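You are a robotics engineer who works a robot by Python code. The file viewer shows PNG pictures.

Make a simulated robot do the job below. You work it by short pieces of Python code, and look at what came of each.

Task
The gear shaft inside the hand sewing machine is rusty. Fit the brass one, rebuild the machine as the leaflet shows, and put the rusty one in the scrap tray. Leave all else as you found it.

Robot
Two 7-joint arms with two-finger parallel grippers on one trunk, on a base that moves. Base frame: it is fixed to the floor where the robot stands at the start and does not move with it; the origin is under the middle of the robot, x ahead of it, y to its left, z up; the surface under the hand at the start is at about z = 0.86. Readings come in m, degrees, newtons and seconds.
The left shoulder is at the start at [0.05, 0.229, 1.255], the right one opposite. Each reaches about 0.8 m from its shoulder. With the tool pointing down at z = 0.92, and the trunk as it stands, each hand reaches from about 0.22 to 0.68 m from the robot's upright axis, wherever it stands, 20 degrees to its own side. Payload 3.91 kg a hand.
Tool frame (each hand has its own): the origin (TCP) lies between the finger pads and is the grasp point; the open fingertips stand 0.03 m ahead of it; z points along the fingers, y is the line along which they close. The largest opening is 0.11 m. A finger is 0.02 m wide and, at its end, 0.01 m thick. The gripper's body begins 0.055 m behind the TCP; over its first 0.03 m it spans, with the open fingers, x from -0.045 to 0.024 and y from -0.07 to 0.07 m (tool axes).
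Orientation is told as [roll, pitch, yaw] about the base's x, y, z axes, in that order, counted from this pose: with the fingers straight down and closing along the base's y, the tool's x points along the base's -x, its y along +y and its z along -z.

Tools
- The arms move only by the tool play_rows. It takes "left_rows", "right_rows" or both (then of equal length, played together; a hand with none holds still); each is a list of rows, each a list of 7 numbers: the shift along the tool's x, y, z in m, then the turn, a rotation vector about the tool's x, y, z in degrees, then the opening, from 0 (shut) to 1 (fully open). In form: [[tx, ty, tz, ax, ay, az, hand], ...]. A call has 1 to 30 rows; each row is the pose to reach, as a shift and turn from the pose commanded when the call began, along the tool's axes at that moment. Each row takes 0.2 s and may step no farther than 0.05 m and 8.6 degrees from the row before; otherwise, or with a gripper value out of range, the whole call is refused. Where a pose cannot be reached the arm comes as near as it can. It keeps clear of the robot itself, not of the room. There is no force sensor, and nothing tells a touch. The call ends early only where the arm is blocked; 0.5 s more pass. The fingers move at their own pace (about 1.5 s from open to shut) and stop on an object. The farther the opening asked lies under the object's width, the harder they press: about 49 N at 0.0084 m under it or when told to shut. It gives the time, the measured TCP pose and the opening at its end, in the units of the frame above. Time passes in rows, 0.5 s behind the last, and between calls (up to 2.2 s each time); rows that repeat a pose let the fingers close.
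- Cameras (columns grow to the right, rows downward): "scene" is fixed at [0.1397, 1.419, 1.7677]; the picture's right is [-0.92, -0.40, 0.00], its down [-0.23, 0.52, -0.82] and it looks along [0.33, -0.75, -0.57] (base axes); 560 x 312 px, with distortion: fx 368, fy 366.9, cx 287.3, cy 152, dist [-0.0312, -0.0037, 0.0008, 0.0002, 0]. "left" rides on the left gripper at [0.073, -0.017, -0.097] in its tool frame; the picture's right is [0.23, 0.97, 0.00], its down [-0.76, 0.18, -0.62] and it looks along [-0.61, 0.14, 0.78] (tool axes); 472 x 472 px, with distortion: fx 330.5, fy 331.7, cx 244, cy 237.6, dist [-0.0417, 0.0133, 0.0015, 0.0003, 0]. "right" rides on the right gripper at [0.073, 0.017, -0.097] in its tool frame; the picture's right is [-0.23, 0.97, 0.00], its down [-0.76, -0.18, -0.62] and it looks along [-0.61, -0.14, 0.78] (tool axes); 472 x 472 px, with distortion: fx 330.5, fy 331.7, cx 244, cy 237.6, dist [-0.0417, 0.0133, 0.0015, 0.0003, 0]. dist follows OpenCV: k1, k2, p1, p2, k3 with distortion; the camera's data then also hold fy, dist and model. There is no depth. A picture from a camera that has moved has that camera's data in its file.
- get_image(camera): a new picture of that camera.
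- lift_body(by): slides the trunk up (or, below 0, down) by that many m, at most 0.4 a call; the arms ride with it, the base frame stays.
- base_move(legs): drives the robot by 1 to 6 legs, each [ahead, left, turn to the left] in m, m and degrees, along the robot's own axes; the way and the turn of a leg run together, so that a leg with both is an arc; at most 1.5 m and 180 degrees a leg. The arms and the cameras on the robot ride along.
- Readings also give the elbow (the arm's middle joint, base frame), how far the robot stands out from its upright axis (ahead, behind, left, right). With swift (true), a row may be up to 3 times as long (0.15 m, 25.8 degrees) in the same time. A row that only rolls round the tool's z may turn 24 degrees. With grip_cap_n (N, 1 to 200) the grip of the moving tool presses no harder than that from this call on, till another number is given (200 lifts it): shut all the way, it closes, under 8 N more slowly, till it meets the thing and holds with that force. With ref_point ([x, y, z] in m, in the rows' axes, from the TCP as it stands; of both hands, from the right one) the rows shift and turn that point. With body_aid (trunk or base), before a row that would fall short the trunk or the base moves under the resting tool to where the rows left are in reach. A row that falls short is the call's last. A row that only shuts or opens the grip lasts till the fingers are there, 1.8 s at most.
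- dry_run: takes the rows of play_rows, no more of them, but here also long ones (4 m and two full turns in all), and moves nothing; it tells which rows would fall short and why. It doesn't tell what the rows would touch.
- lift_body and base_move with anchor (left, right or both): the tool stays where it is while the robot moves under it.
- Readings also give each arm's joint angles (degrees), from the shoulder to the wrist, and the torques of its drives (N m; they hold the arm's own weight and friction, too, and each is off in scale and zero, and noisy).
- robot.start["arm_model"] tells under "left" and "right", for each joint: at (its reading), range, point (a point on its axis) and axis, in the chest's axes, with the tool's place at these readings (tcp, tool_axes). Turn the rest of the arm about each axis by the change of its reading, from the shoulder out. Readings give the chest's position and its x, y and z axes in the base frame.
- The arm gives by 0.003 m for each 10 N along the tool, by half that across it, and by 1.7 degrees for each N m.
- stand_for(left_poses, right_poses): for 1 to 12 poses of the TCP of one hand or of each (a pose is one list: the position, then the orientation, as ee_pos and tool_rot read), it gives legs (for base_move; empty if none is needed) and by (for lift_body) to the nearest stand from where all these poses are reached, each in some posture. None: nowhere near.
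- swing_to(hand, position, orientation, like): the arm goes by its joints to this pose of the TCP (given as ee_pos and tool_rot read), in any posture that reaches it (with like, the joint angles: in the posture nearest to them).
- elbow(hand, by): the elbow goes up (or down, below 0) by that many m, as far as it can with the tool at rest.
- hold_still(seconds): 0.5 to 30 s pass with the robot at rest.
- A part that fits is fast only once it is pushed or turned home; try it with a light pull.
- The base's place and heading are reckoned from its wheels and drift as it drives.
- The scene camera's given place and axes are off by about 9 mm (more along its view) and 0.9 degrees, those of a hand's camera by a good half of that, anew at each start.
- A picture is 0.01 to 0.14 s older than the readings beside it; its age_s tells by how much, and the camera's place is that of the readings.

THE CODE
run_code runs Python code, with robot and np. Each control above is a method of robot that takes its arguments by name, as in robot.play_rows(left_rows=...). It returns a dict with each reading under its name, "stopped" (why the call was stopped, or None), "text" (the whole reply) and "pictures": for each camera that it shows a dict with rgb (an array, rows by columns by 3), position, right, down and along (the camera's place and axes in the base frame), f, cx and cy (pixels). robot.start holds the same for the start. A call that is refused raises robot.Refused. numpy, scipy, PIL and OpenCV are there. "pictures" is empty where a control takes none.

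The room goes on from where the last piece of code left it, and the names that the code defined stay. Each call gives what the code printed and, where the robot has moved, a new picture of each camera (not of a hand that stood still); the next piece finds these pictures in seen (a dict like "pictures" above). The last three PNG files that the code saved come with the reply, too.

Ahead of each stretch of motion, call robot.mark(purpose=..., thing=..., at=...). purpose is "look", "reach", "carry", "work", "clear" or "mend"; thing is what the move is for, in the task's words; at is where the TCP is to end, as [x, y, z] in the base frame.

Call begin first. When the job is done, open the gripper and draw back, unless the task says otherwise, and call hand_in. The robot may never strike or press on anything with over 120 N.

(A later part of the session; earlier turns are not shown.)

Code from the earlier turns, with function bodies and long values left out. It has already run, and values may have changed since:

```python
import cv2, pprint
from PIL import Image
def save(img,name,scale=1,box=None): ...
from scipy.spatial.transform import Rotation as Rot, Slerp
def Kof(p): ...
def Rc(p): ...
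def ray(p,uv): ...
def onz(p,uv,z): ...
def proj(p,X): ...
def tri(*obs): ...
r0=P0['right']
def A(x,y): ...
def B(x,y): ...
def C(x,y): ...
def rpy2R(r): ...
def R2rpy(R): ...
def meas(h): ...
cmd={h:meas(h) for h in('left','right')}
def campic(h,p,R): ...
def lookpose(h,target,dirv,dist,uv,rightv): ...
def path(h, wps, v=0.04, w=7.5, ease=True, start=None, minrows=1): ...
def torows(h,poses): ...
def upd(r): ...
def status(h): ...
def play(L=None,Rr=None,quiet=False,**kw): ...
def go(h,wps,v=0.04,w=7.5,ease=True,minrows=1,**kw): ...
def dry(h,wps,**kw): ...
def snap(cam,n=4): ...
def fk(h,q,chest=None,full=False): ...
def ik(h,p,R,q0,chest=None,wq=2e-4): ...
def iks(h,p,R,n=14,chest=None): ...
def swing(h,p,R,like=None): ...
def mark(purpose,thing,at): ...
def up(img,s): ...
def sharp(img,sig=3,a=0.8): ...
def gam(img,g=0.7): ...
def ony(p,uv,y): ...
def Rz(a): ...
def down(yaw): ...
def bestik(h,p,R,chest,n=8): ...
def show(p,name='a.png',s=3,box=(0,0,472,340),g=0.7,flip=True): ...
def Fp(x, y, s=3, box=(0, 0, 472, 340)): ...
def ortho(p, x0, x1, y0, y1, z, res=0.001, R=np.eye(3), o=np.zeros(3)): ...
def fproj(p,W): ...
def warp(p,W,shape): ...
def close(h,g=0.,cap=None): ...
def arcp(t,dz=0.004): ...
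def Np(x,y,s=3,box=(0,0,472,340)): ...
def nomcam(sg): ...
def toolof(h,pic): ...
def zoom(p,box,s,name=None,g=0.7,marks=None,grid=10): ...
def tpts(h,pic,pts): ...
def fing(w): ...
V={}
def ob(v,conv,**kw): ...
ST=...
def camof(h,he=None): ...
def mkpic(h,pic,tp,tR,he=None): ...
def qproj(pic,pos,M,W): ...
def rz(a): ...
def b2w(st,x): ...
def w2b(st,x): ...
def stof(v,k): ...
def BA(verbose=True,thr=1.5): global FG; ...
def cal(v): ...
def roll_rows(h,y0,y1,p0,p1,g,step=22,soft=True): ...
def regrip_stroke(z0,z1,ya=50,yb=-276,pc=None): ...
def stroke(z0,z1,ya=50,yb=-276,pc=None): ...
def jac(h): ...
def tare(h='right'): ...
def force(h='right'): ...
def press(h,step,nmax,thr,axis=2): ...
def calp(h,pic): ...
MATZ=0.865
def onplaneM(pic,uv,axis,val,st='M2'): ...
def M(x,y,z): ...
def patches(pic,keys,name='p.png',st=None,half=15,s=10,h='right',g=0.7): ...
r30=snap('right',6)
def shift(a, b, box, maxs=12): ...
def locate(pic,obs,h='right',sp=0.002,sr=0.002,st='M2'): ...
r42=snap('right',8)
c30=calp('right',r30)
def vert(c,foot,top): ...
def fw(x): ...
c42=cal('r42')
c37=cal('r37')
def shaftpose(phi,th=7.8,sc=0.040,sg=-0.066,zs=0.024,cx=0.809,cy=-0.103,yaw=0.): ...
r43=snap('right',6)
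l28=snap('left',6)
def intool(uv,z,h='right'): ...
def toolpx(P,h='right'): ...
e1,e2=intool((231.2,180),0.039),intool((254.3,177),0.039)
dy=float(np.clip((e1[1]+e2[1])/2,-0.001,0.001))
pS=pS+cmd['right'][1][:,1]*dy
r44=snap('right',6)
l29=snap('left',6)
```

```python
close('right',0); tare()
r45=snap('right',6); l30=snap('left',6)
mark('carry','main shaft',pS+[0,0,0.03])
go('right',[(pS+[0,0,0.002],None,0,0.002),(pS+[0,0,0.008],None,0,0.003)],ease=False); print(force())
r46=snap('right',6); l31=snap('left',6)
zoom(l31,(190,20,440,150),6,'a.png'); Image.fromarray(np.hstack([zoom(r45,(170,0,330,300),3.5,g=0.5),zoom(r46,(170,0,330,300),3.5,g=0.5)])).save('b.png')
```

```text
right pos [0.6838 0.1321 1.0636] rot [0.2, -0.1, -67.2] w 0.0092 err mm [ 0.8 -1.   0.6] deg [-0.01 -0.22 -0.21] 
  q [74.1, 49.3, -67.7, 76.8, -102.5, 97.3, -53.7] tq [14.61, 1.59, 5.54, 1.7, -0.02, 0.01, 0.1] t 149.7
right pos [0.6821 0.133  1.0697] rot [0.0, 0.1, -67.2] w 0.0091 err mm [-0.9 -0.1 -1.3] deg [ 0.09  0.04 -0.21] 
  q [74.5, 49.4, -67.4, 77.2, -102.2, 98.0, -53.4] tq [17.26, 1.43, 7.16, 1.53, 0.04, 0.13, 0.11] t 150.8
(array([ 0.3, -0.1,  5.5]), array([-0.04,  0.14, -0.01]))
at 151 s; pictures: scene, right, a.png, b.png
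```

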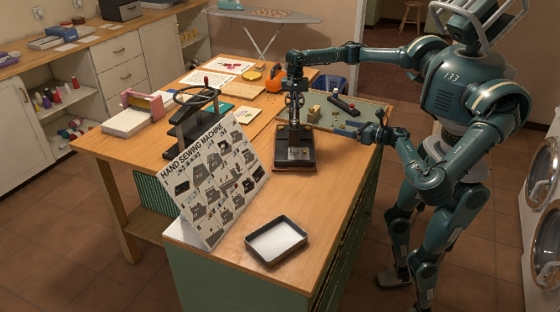

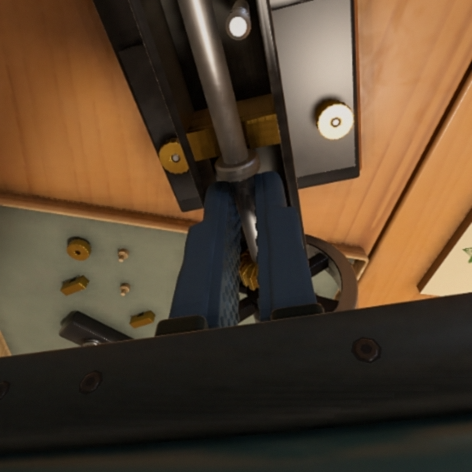

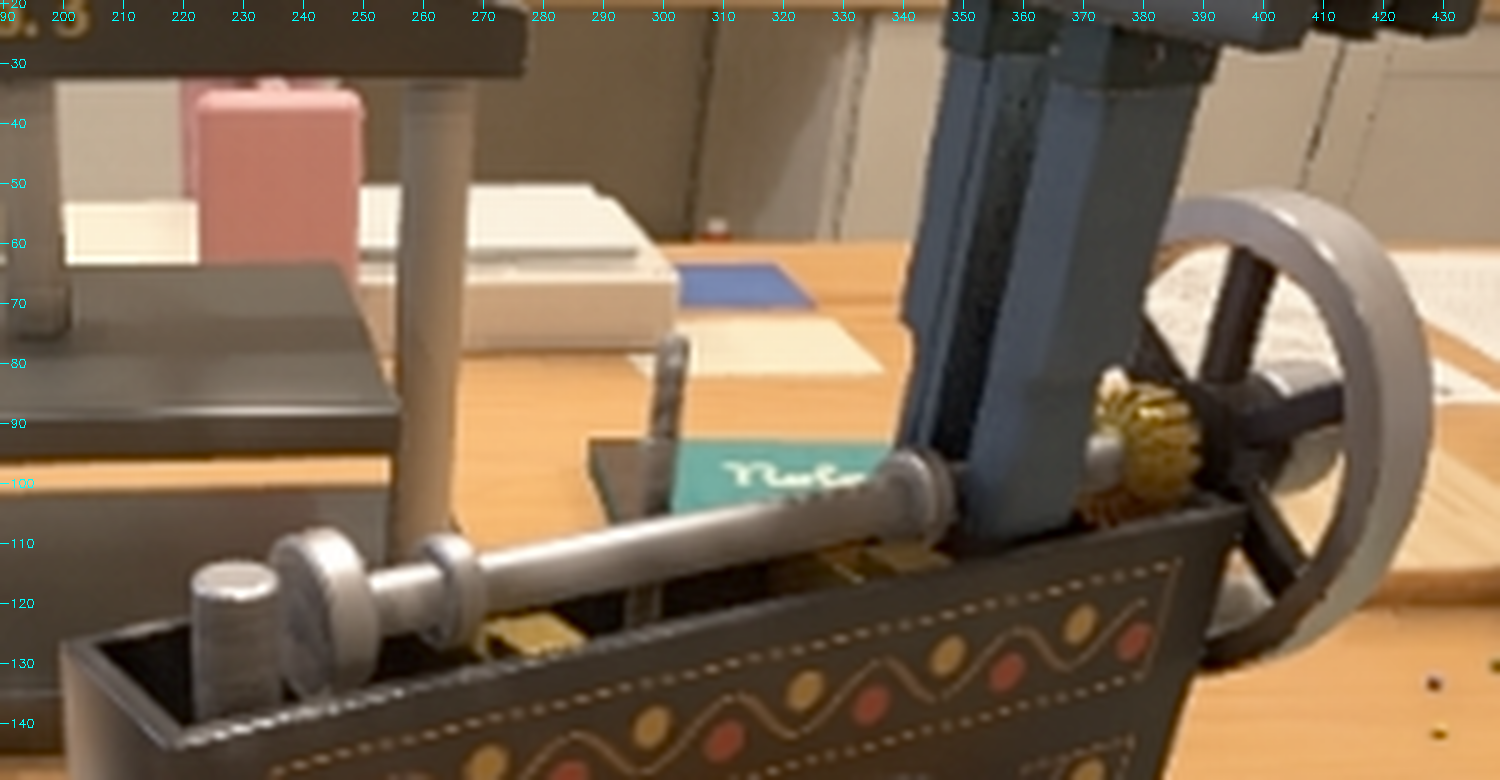

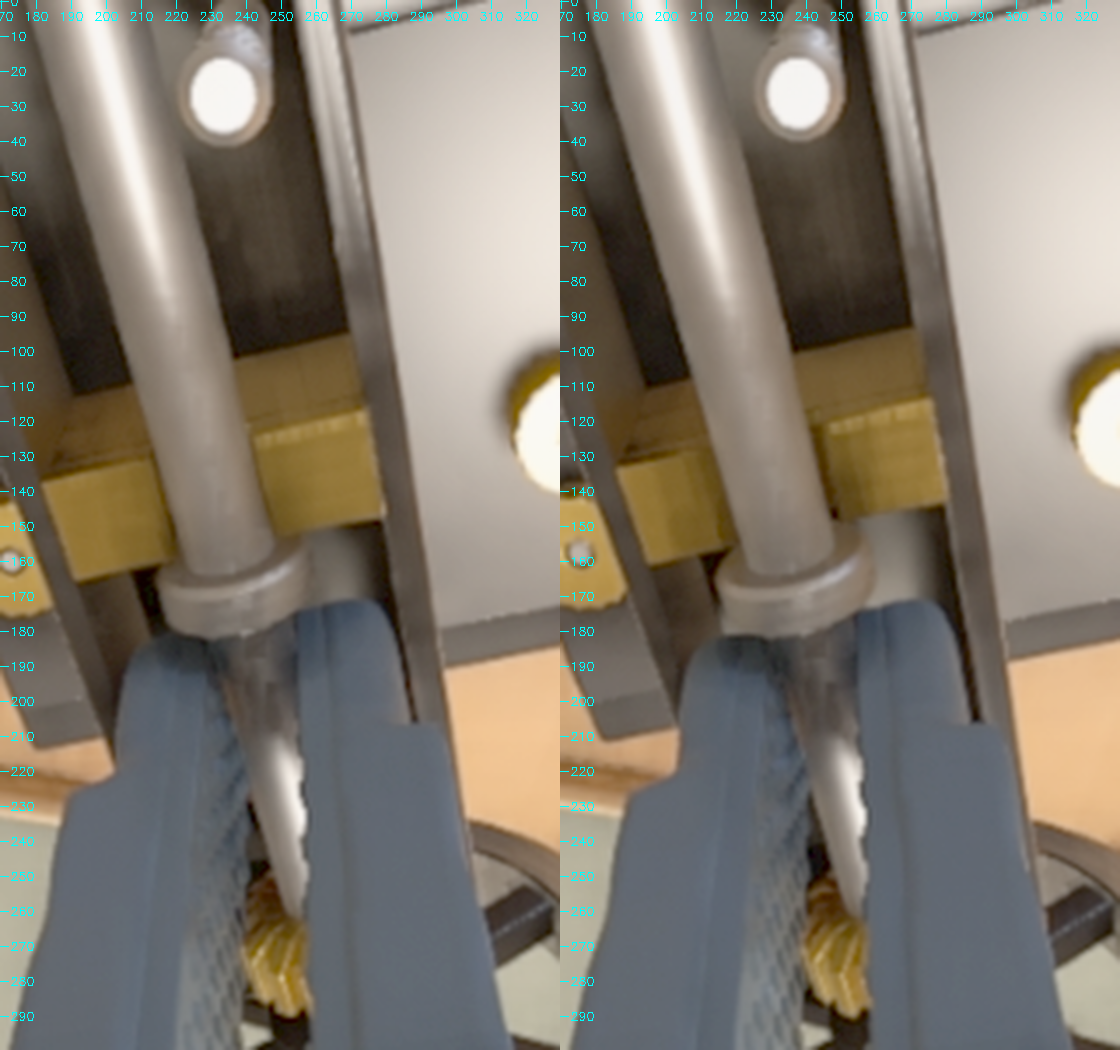

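```python
go('right',[(pS+[0,0,0.026],None,0,0.008)],ease=False); print(force())
r47=snap('right',6); l32=snap('left',6); zoom(l32,(190,0,440,150),6,'a.png')
pR,RR=shaftpose(11,zs=0.025)
pm,Rm=shaftpose(8,th=3,zs=0.025)
wps=[(pS+[0,0,0.064],None,0,0.015),((0.735,0.0,1.13),down(-76),0,0.03),((0.785,-0.15,1.07),Rm,0,0.03),(pR+[0,0,0.035],RR,0,0.025)]
dry('right',wps)
mark('carry','main shaft',pR)
go('right',wps,w=5)
```

```text
right pos [0.6821 0.1335 1.0881] rot [0.1, 0.1, -67.2] w 0.0091 err mm [-0.9  0.4 -0.9] deg [ 0.13 -0.05 -0.21] 
  q [76.5, 49.2, -66.9, 77.0, -101.6, 100.2, -53.3] tq [16.72, 2.03, 6.88, 1.96, -0.04, 0.0, 0.09] t 151.9
(array([ 0.1, -0.3,  4.4]), array([ 0.05, -0.  ,  0.01]))
20 every row is in reach
right pos [ 0.8038 -0.206   0.959 ] rot [11.2, -7.7, -90.2] w 0.0091 err mm [-0.4 -1.3 -1.7] deg [ 0.1  -0.2  -0.17] 
  q [59.7, 66.8, -67.3, 43.2, -103.9, 68.1, -78.7] tq [12.87, 7.43, 4.5, 0.65, -0.47, -0.23, 0.11] t 156.4
at 156 s; pictures: scene, right, a.png
```

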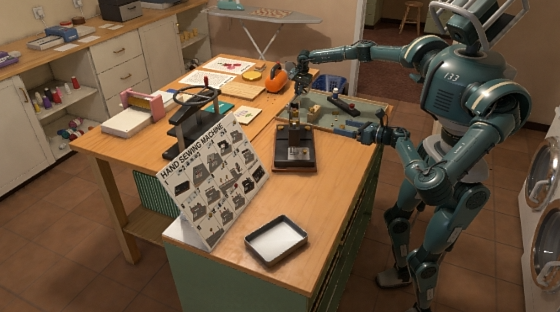

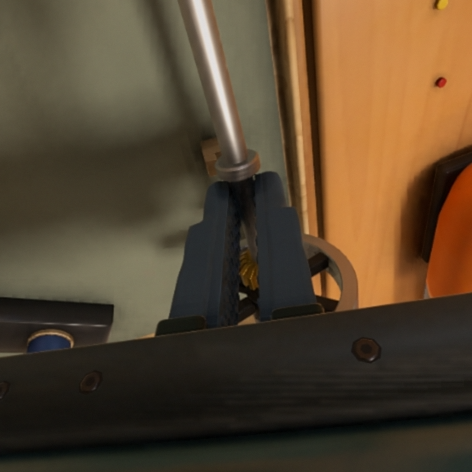

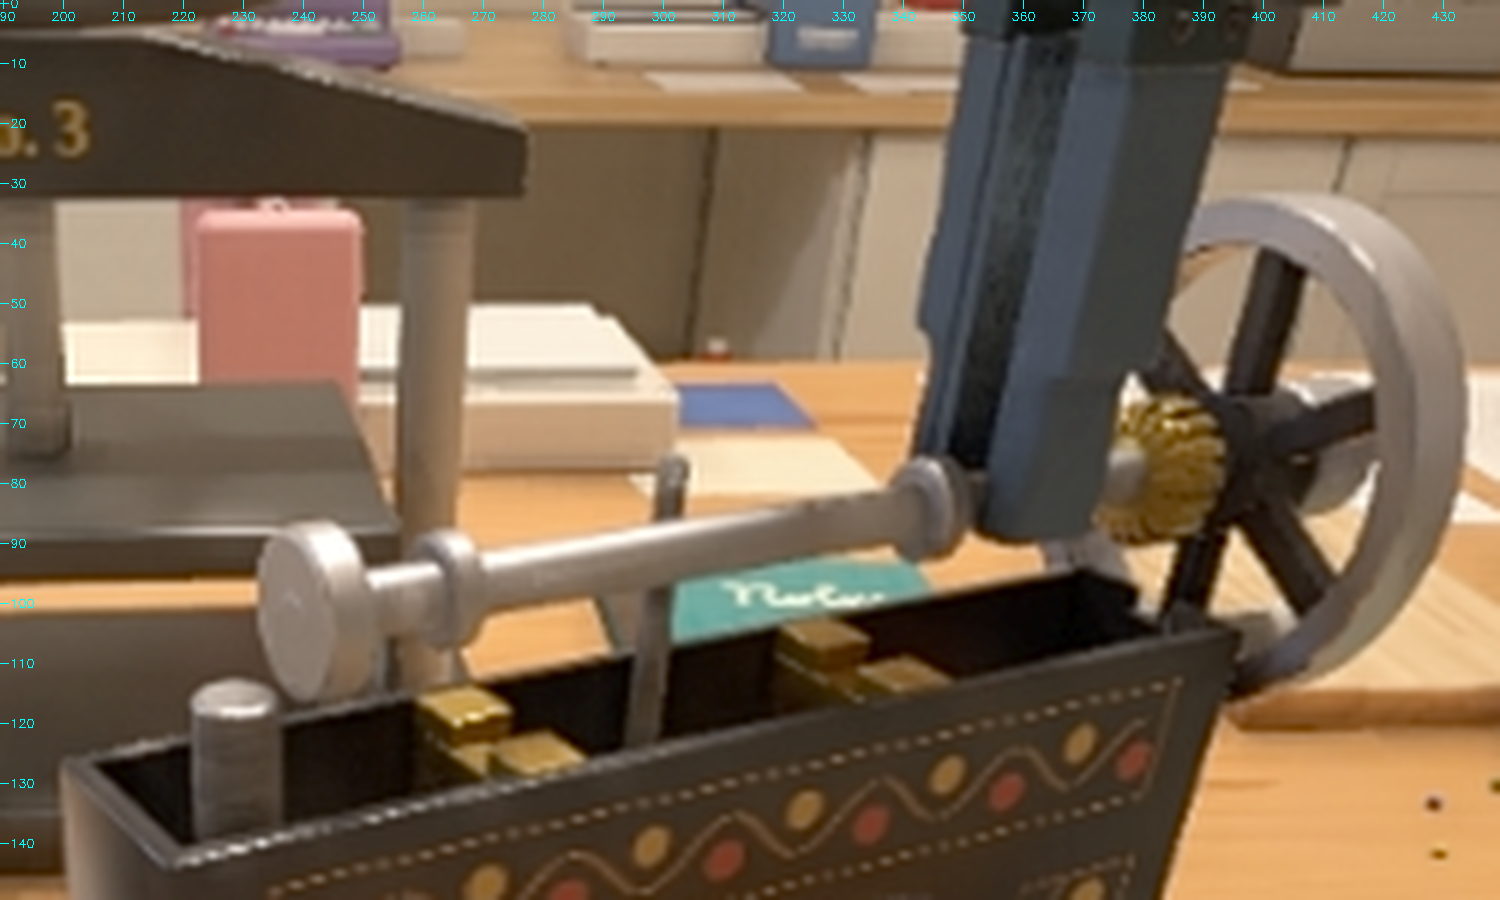

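```python
r48=snap('right',8); l33=snap('left',8)
def cmdpic(h,pic): return mkpic(h,pic,*cmd[h])
c48=cmdpic('right',r48)
cr=[(0.809+dx,y,0.887) for dx in(-0.012,-0.0055,0.0055,0.012) for y in(-0.103,-0.113,-0.213,-0.223)]
m=proj(c48,cr); print(m)
zoom(r48,(120,0,360,280),4.5,'a.png',marks=m,g=0.6); zoom(l33,(372,60,472,220),7,'b.png',marks=proj(cal('l20'),cr))
```

```text
[[ 113.2572 -129.81  ]
 [ 127.3559  -86.4512]
 [ 207.5816  160.9804]
 [ 212.4103  175.8535]
 [ 133.0565 -135.5334]
 [ 145.8856  -91.8469]
 [ 219.0659  157.5569]
 [ 223.4655  172.5541]
 [ 166.5198 -145.1808]
 [ 177.2193 -100.8952]
 [ 238.49    151.7907]
 [ 242.1634  166.9929]
 [ 186.266  -150.861 ]
 [ 195.7126 -106.1927]
 [ 249.9556  148.4014]
 [ 253.2003  163.7214]]
at 156 s; pictures: a.png, b.png
```

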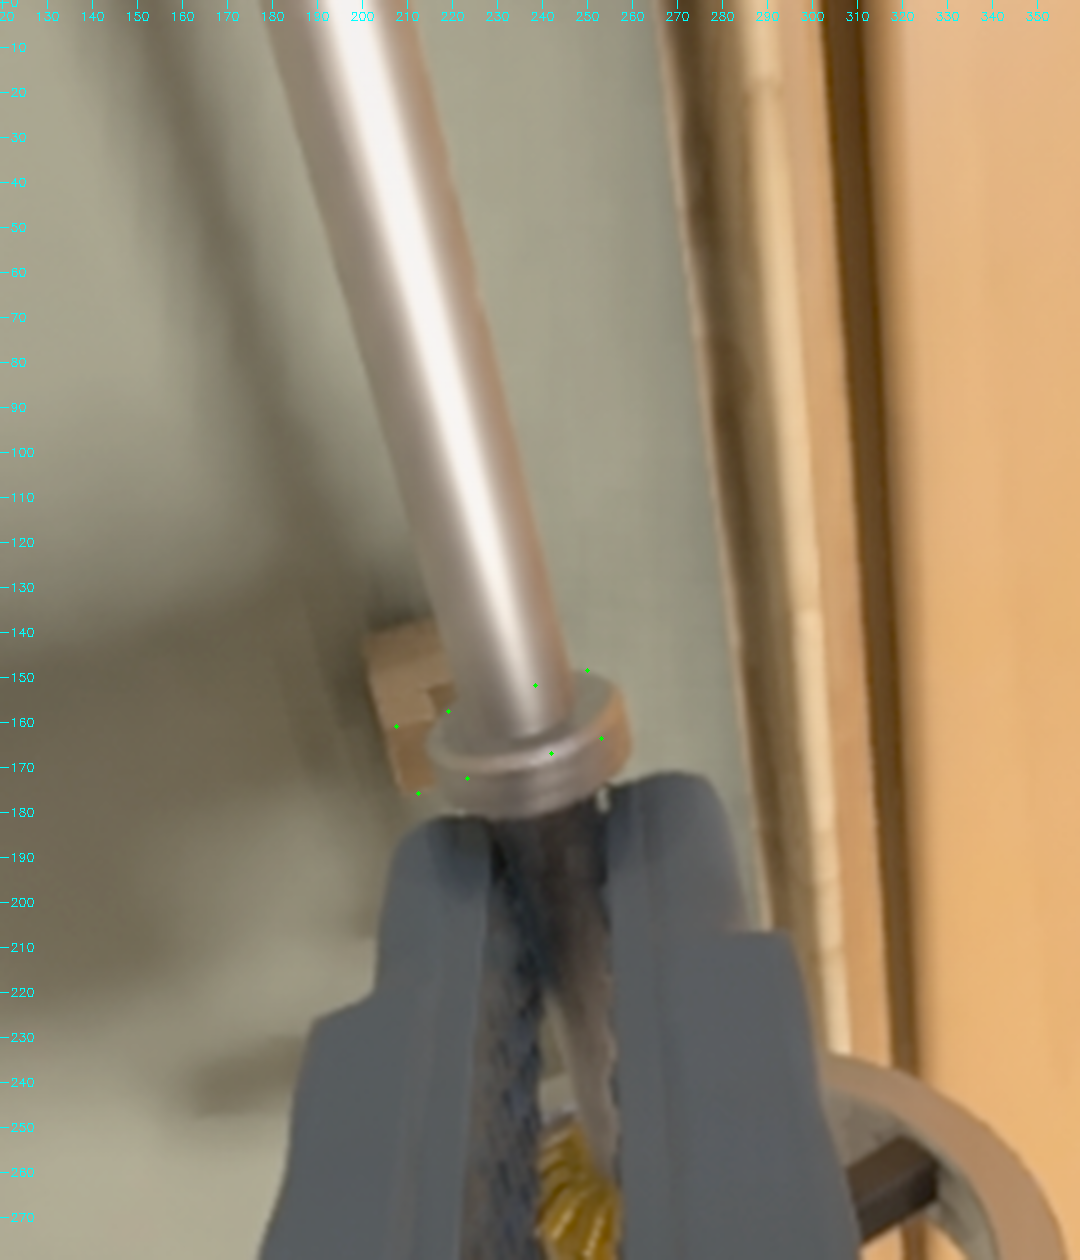

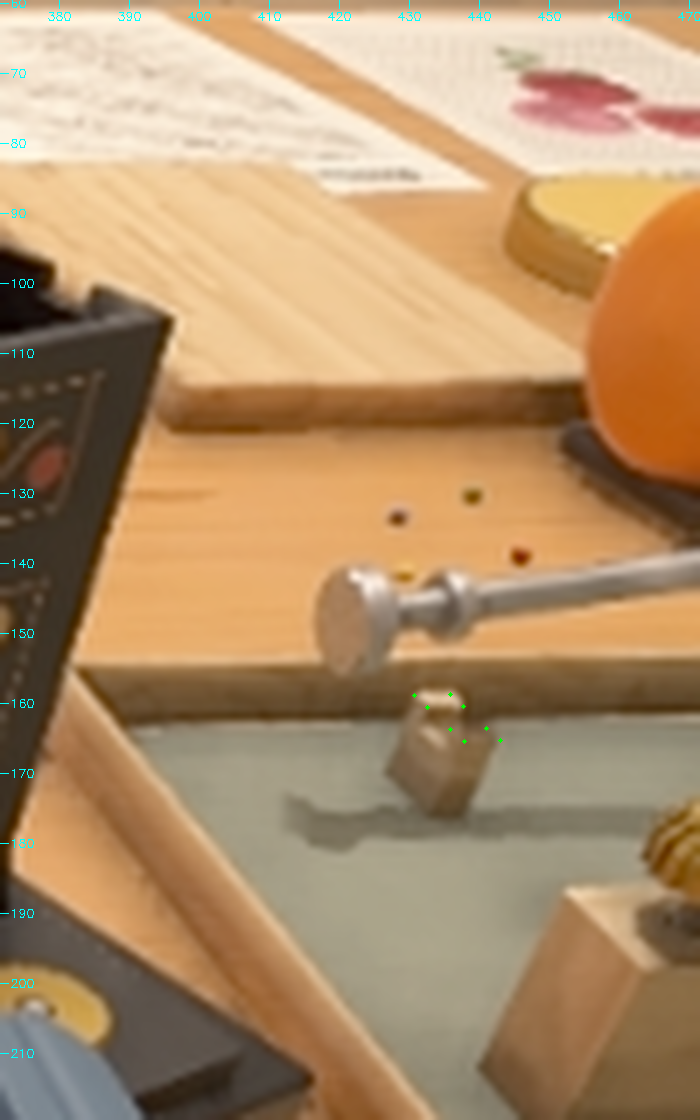

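```python
a,b=onz(c48,(266.3,2),MATZ),onz(c48,(283.8,160),MATZ); print(a,b,np.degrees(np.arctan2(a[0]-b[0],a[1]-b[1])))
a,b=onz(c30,Fp(95,430),MATZ),onz(c30,Fp(935,122),MATZ); print(a,b,np.degrees(np.arctan2(a[0]-b[0],a[1]-b[1])))
print([onz(c48,uv,0.887) for uv in[(205.5,162),(209.5,176),(216.3,159)]])
for e1,e2 in [((179.6,5),(212.3,0)),((216,140),(243,135))]:
    p1,p2=intool(e1,0.025),intool(e2,0.025);print((p1+p2)/2,np.linalg.norm(p1-p2))
p,R=cmd['right']
print(proj(cal('l20'),[p+R@[s+0.066,0,0.025] for s in(0.08,0.05,0.0)]))
```

```text
[ 0.8455 -0.1534  0.865 ] [ 0.8437 -0.2416  0.865 ] 1.187694990594334
[ 0.8476 -0.0287  0.865 ] [ 0.8424 -0.3436  0.865 ] 0.951584040475546
[array([ 0.7958, -0.2132,  0.887 ]), array([ 0.7954, -0.2225,  0.887 ]), array([ 0.8018, -0.2134,  0.887 ])]
[0.0723 0.0007 0.025 ] 0.00993413656898888
[0.0295 0.0001 0.025 ] 0.010297846657626366
[[419.61   147.4221]
 [436.4379 144.8827]
 [464.3316 140.6881]]
at 156 s; pictures: none, as the robot has not moved
```

```python
pR,RR=shaftpose(10.5,zs=0.025,cx=0.8086,yaw=-2); print(pR)
mark('carry','main shaft',pR)
go('right',[(pR+[0,0,0.008],RR,0,0.008)]); tare()
l34=snap('left',8); r49=snap('right',4)
go('right',[(pR+[0,0,0.0015],RR,0,0.002)],ease=False); print(force())
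l35=snap('left',8); r50=snap('right',4)
Image.fromarray(np.hstack([zoom(l34,(402,140,472,195),11),zoom(l35,(402,140,472,195),11)])).save('a.png')
```

```text
[ 0.8005 -0.2045  0.9257]
right pos [ 0.7994 -0.2038  0.9319] rot [10.3, -7.8, -92.0] w 0.0091 err mm [-1.1  0.7 -1.8] deg [ 0.01  0.2  -0.03] 
  q [57.7, 64.0, -67.6, 39.4, -103.4, 66.4, -77.6] tq [12.73, 8.66, 4.16, 0.66, -0.35, -0.31, 0.12] t 158.0
right pos [ 0.8015 -0.205   0.9251] rot [10.3, -7.9, -92.2] w 0.0091 err mm [ 1.  -0.5 -2.1] deg [-0.09  0.2  -0.23] 
  q [57.4, 63.0, -67.6, 37.7, -103.2, 65.6, -78.3] tq [12.65, 8.28, 3.92, 0.43, -0.36, -0.34, 0.12] t 159.2
(array([ 0.6, -0.1, -1. ]), array([-0.01,  0.04, -0.01]))
at 159 s; pictures: scene, right, a.png
```

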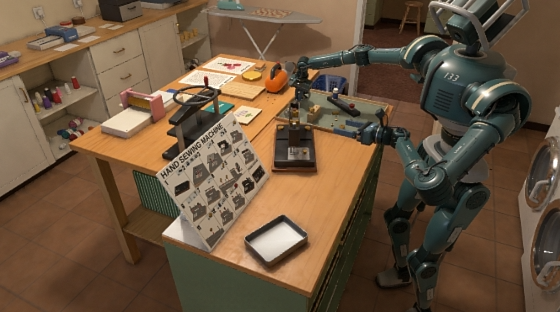

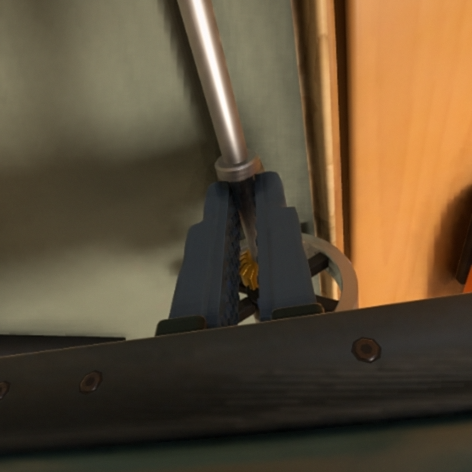

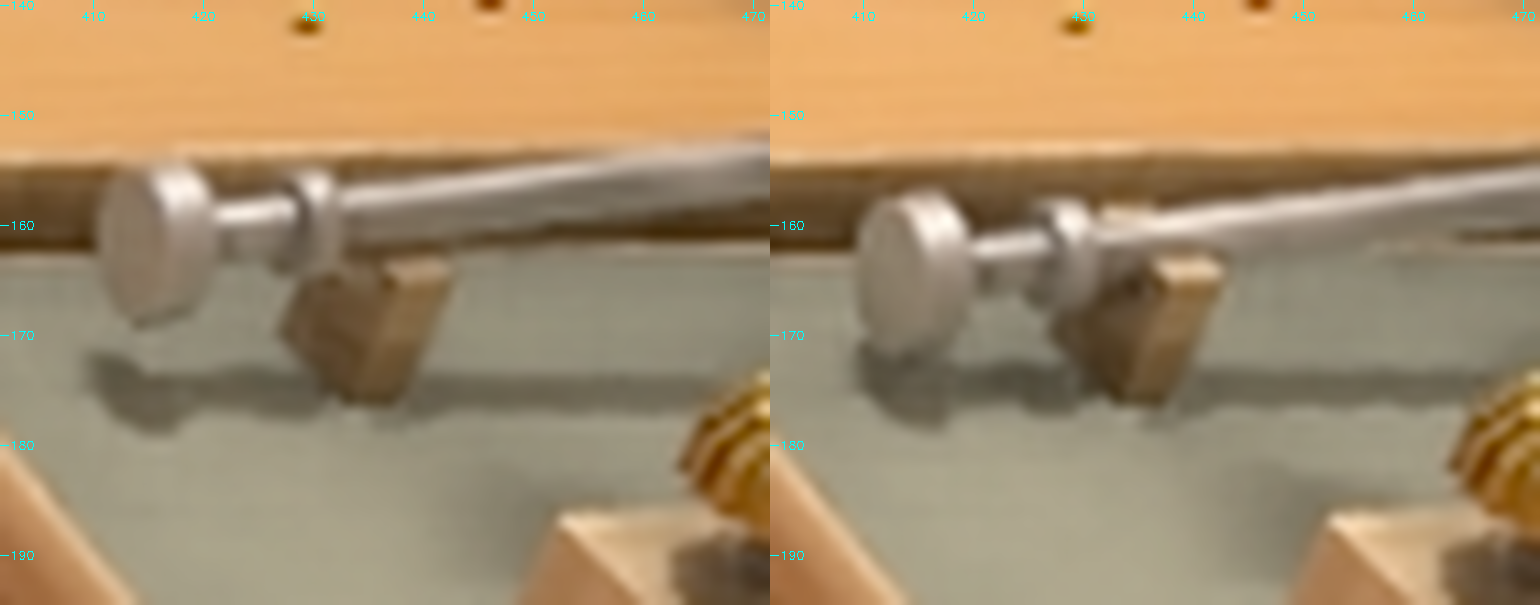

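```python
go('right',[(pR+[0,0,-0.0005],RR,0)],ease=False); print(force())
l36=snap('left',8); r51=snap('right',4)
print(shift(l35,l36,(406,152,424,170)),shift(l35,l36,(450,150,470,166)),shift(r50,r51,(290,20,345,100)),shift(r50,r51,(215,150,260,180)),shift(r50,r51,(318,245,360,300)))
Image.fromarray(np.hstack([zoom(l36,(402,140,472,195),11),zoom(r51,(262,200,383,321),5)])).save('a.png')
```

```text
right pos [ 0.8023 -0.2039  0.9269] rot [10.5, -7.9, -92.3] w 0.0091 err mm [1.8 0.6 1.7] deg [-0.1  0.  -0.3] 
  q [57.3, 63.0, -67.7, 38.0, -103.4, 65.6, -78.0] tq [11.79, 7.81, 3.73, 0.77, -0.15, -0.28, 0.19] t 159.6
(array([ 0.1,  0.4, -2.8]), array([ 0.03, -0.02, -0.06]))
(array([-0.3835,  0.2052]), 0.97) (array([1.3698, 0.0669]), 0.99) (array([ 0.1191, -0.3339]), 1.0) (array([ 0.0094, -0.0347]), 1.0) (array([-0.0435, -0.0368]), 1.0)
at 160 s; pictures: scene, a.png
```

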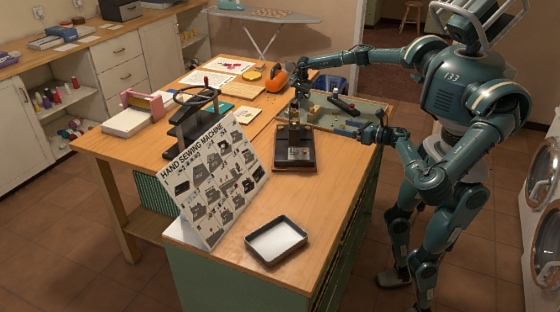

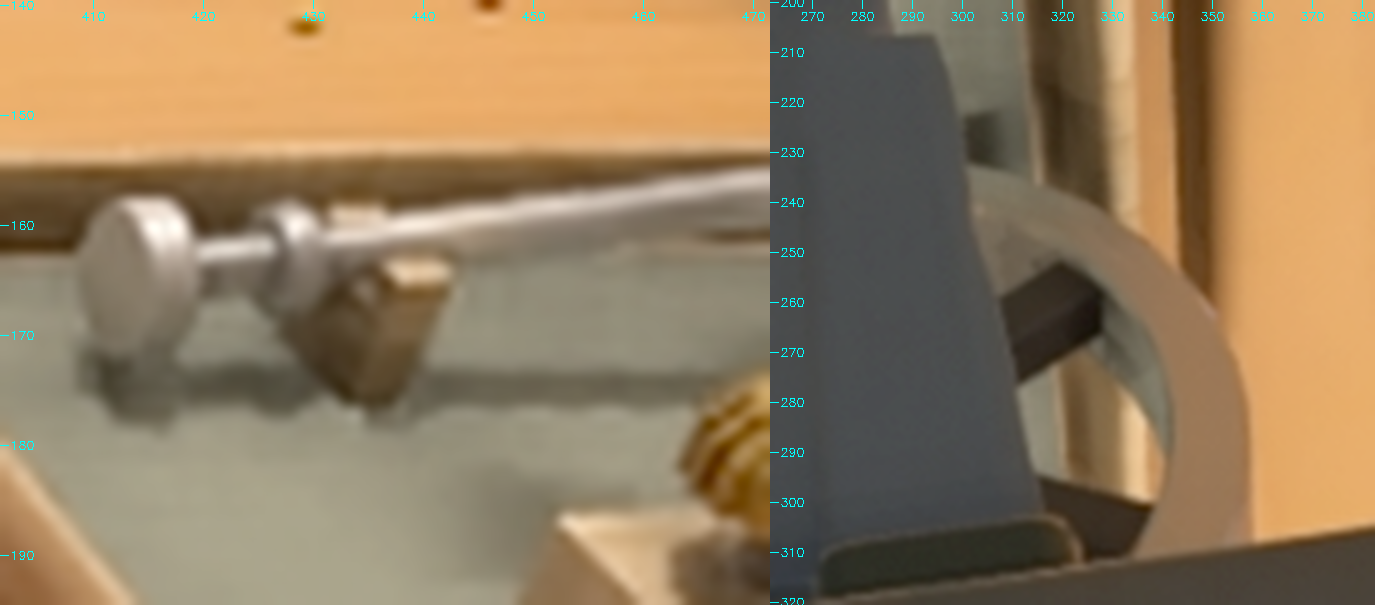

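```python
pR=pR+[0,0,0.0003]
mark('clear','main shaft',pR-RR[:,2]*0.05)
play(Rr=[(pR,RR,0.1),(pR,RR,0.15),(pR,RR,0.18)])
l37=snap('left',8); r52=snap('right',6)
print(shift(l36,l37,(406,152,424,170)),shift(r51,r52,(290,20,345,100)),shift(r51,r52,(215,150,260,170)),shift(r51,r52,(328,245,360,300)))
Image.fromarray(np.hstack([zoom(r51,(170,100,380,321),4),zoom(r52,(170,100,380,321),4)])).save('a.png')
```

```text
right pos [ 0.7989 -0.2031  0.9265] rot [10.5, -7.9, -92.3] w 0.0196 err mm [-1.6  1.4  0.5] deg [-0.1  0.  -0.3] 
  q [57.2, 63.4, -67.7, 38.5, -103.4, 65.6, -77.8] tq [10.64, 7.42, 3.13, 0.38, -0.16, -0.18, 0.14] t 160.8
(array([-0.1258,  0.0631]), 1.0) (array([  0.0593, -10.5056]), 0.98) (array([ 0.0864, -2.6337]), 0.96) (array([ 0.6033, -0.6261]), 0.73)
at 161 s; pictures: scene, right, a.png
```

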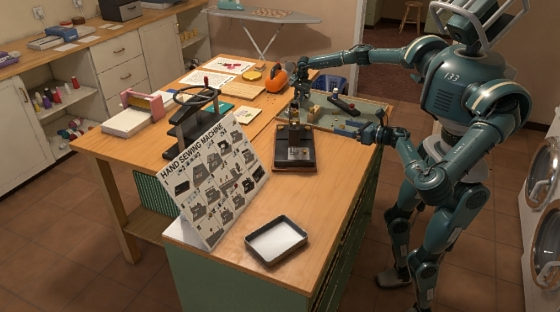

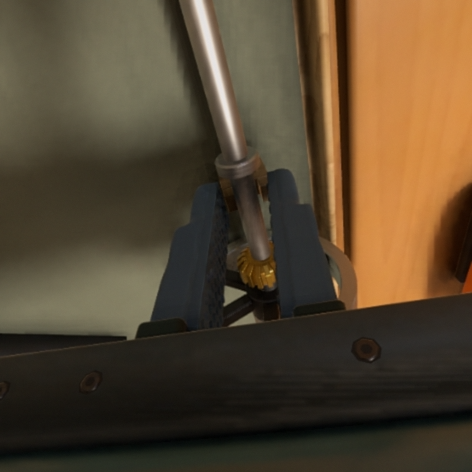

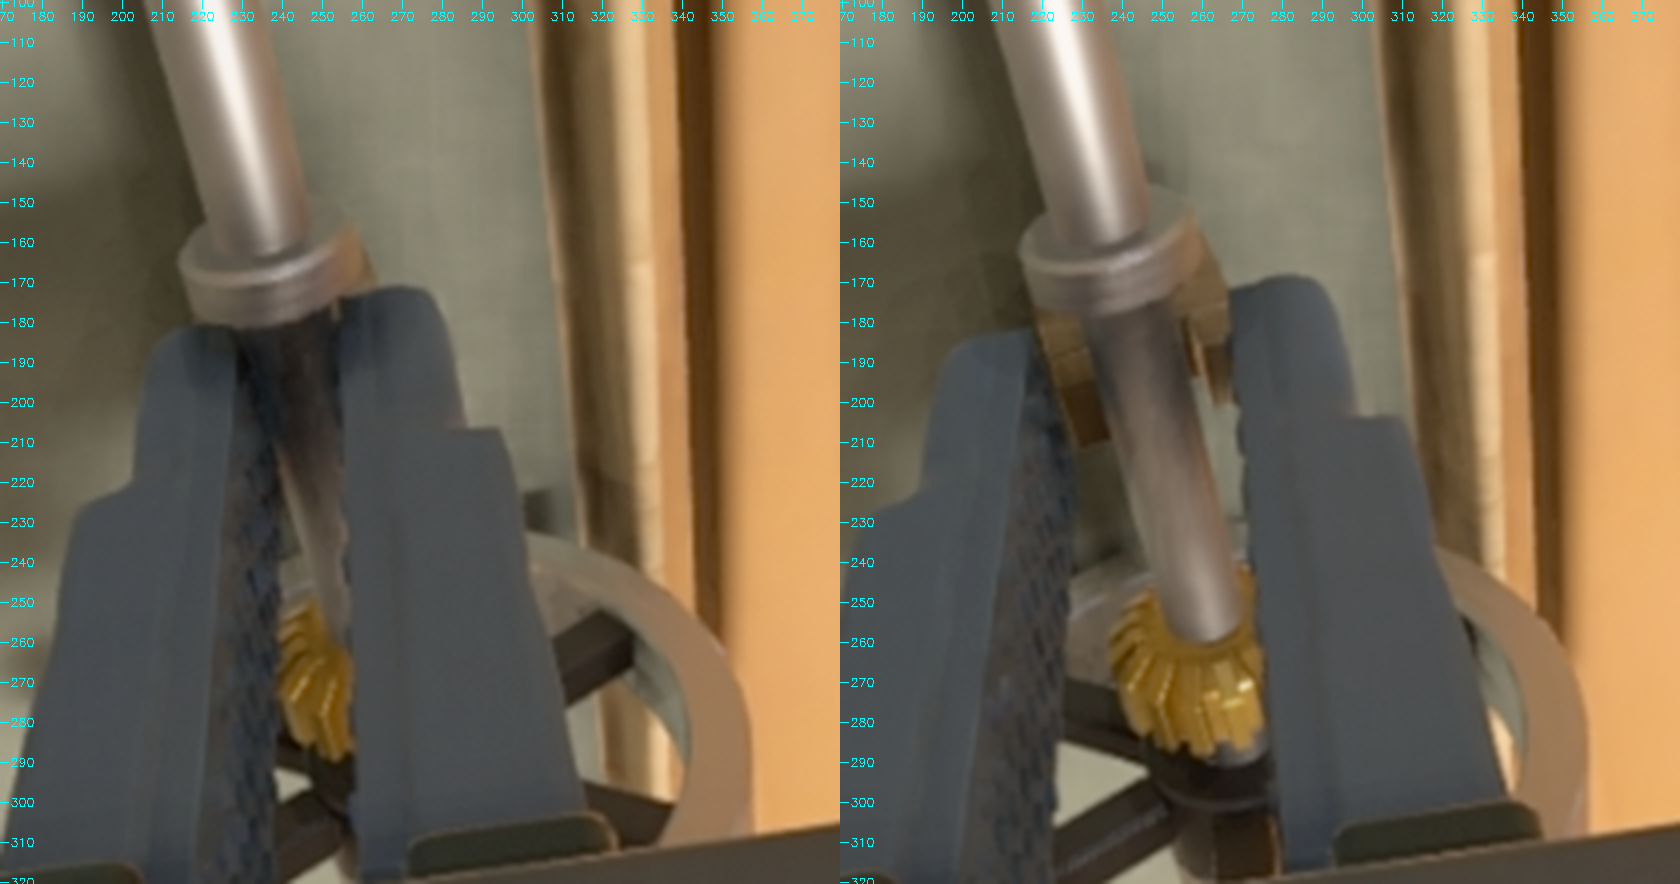

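```python
pG=M(-0.002,-0.084,1.04)
wps=[(pR-RR[:,2]*0.035,RR,0.2,0.015),((0.775,-0.17,1.03),down(-85),0.25),((0.725,0.0,1.12),down(-70),0.3),(M(-0.008,-0.075,1.11),down(-55),0.42,0.03)]
go('right',wps[:1],ease=False,quiet=True); r53=snap('right',6)
mark('reach','rusty gear shaft',pG)
go('right',wps[1:])
```

```text
right pos [0.6812 0.1224 1.1137] rot [-0.2, 0.0, -55.0] w 0.0464 err mm [-0.3 -0.1  3.7] deg [-0.11  0.16 -0.  ] 
  q [77.2, 50.6, -64.5, 78.2, -101.4, 103.5, -66.0] tq [14.64, 1.4, 5.38, 1.78, -0.03, 0.01, 0.1] t 165.1
at 165 s; pictures: scene, right
```

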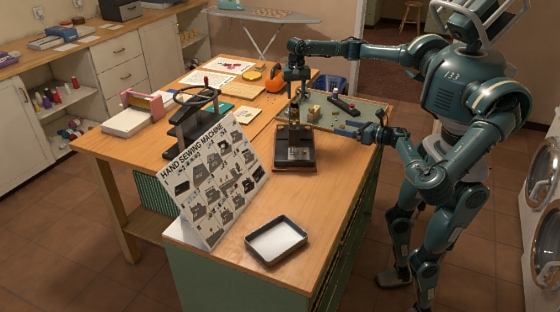

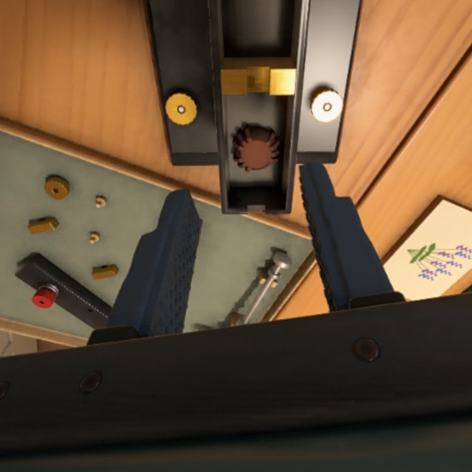

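```python
r54=snap('right',8); l38=snap('left',8)
zoom(r54,(170,50,350,230),7,'a.png',g=0.45); zoom(r30,(300,10,420,110),10,'b.png',g=0.8)
print(shift(l36,l38,(406,152,424,170)))
```

```text
(array([-0.1181,  0.1121]), 0.99)
at 165 s; pictures: a.png, b.png
```

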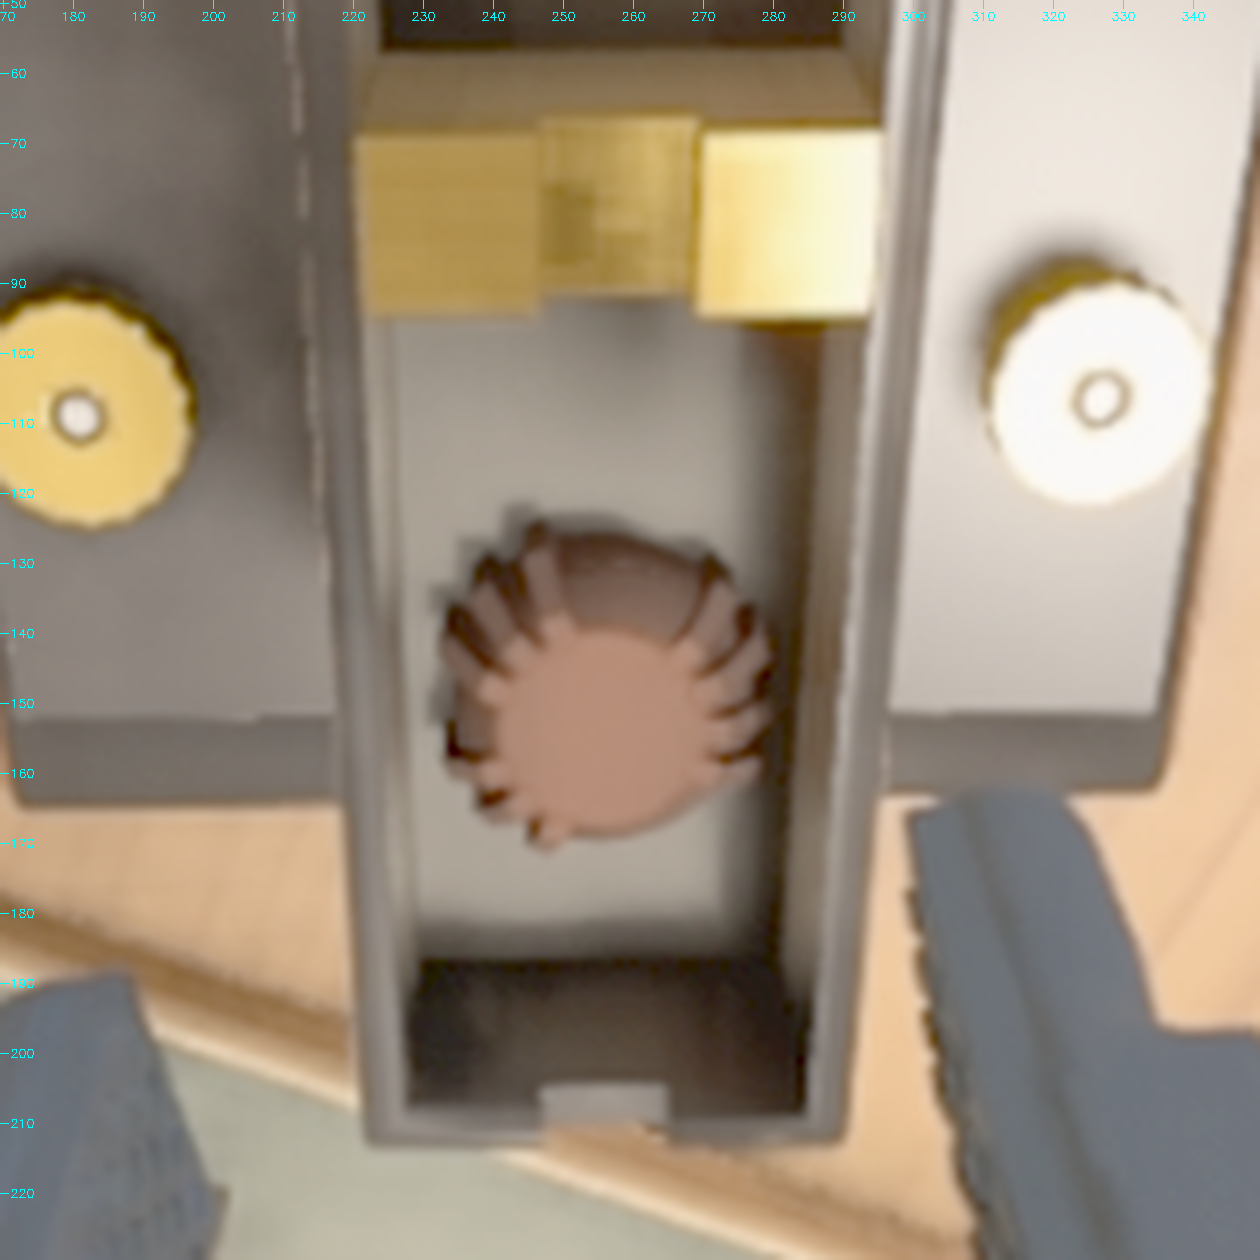

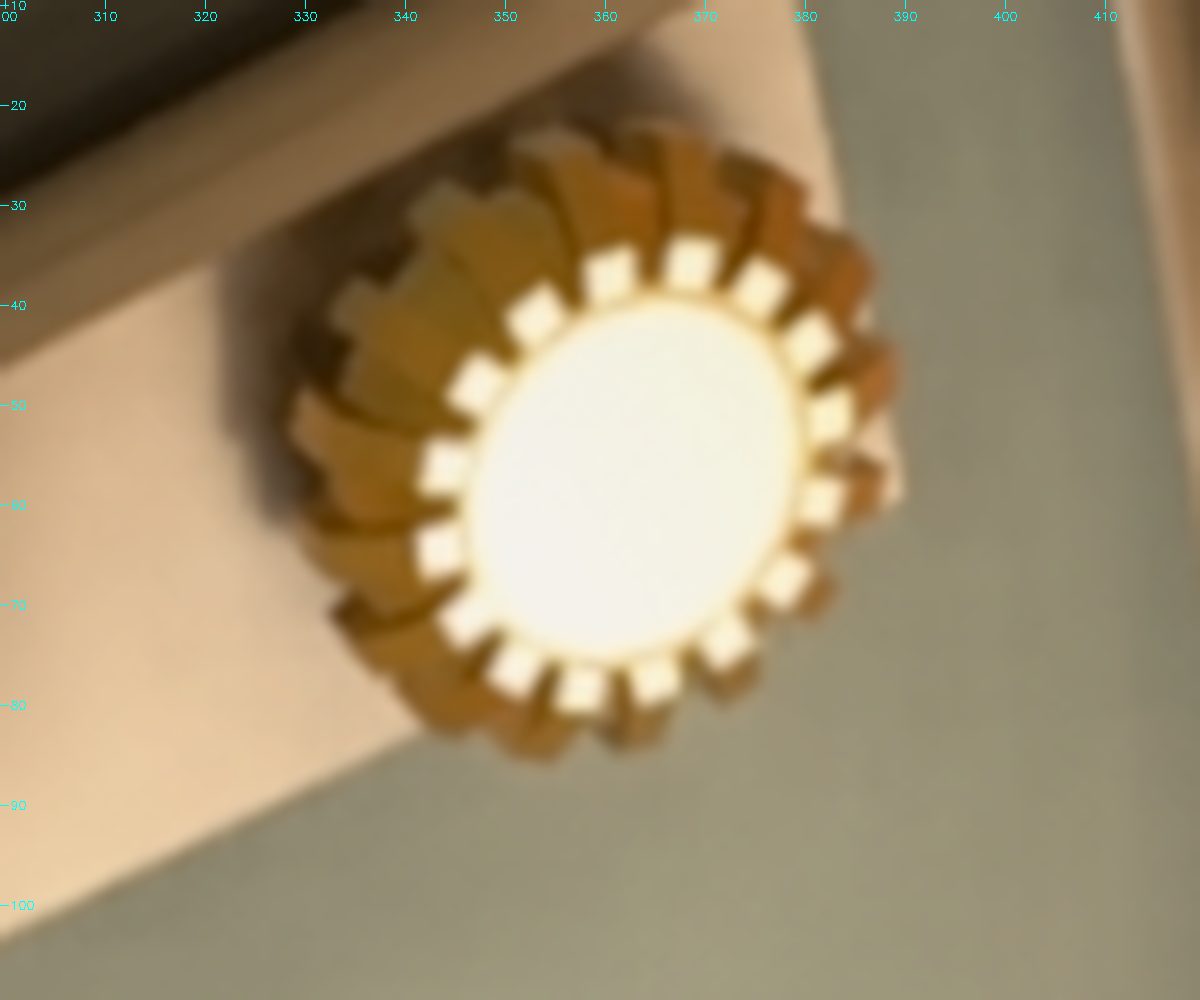

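```python
YG=ST['M2'][2]
go('right',[(M(-0.002,-0.080,1.085),down(YG),0.32)],w=8.3)
r55=snap('right',8); l39=snap('left',8)
zoom(r55,(150,70,350,230),7,'a.png',g=0.45)
```

```text
right pos [0.6893 0.1213 1.0849] rot [0.1, -0.1, 23.1] w 0.036 err mm [ 0.3  1.1 -0.1] deg [ 0.13 -0.05  0.12] 
  q [76.6, 51.1, -68.8, 76.7, -100.8, 98.3, -145.2] tq [14.22, 1.7, 5.47, 1.25, -0.02, 0.01, 0.17] t 168.0
at 168 s; pictures: scene, right, a.png
```

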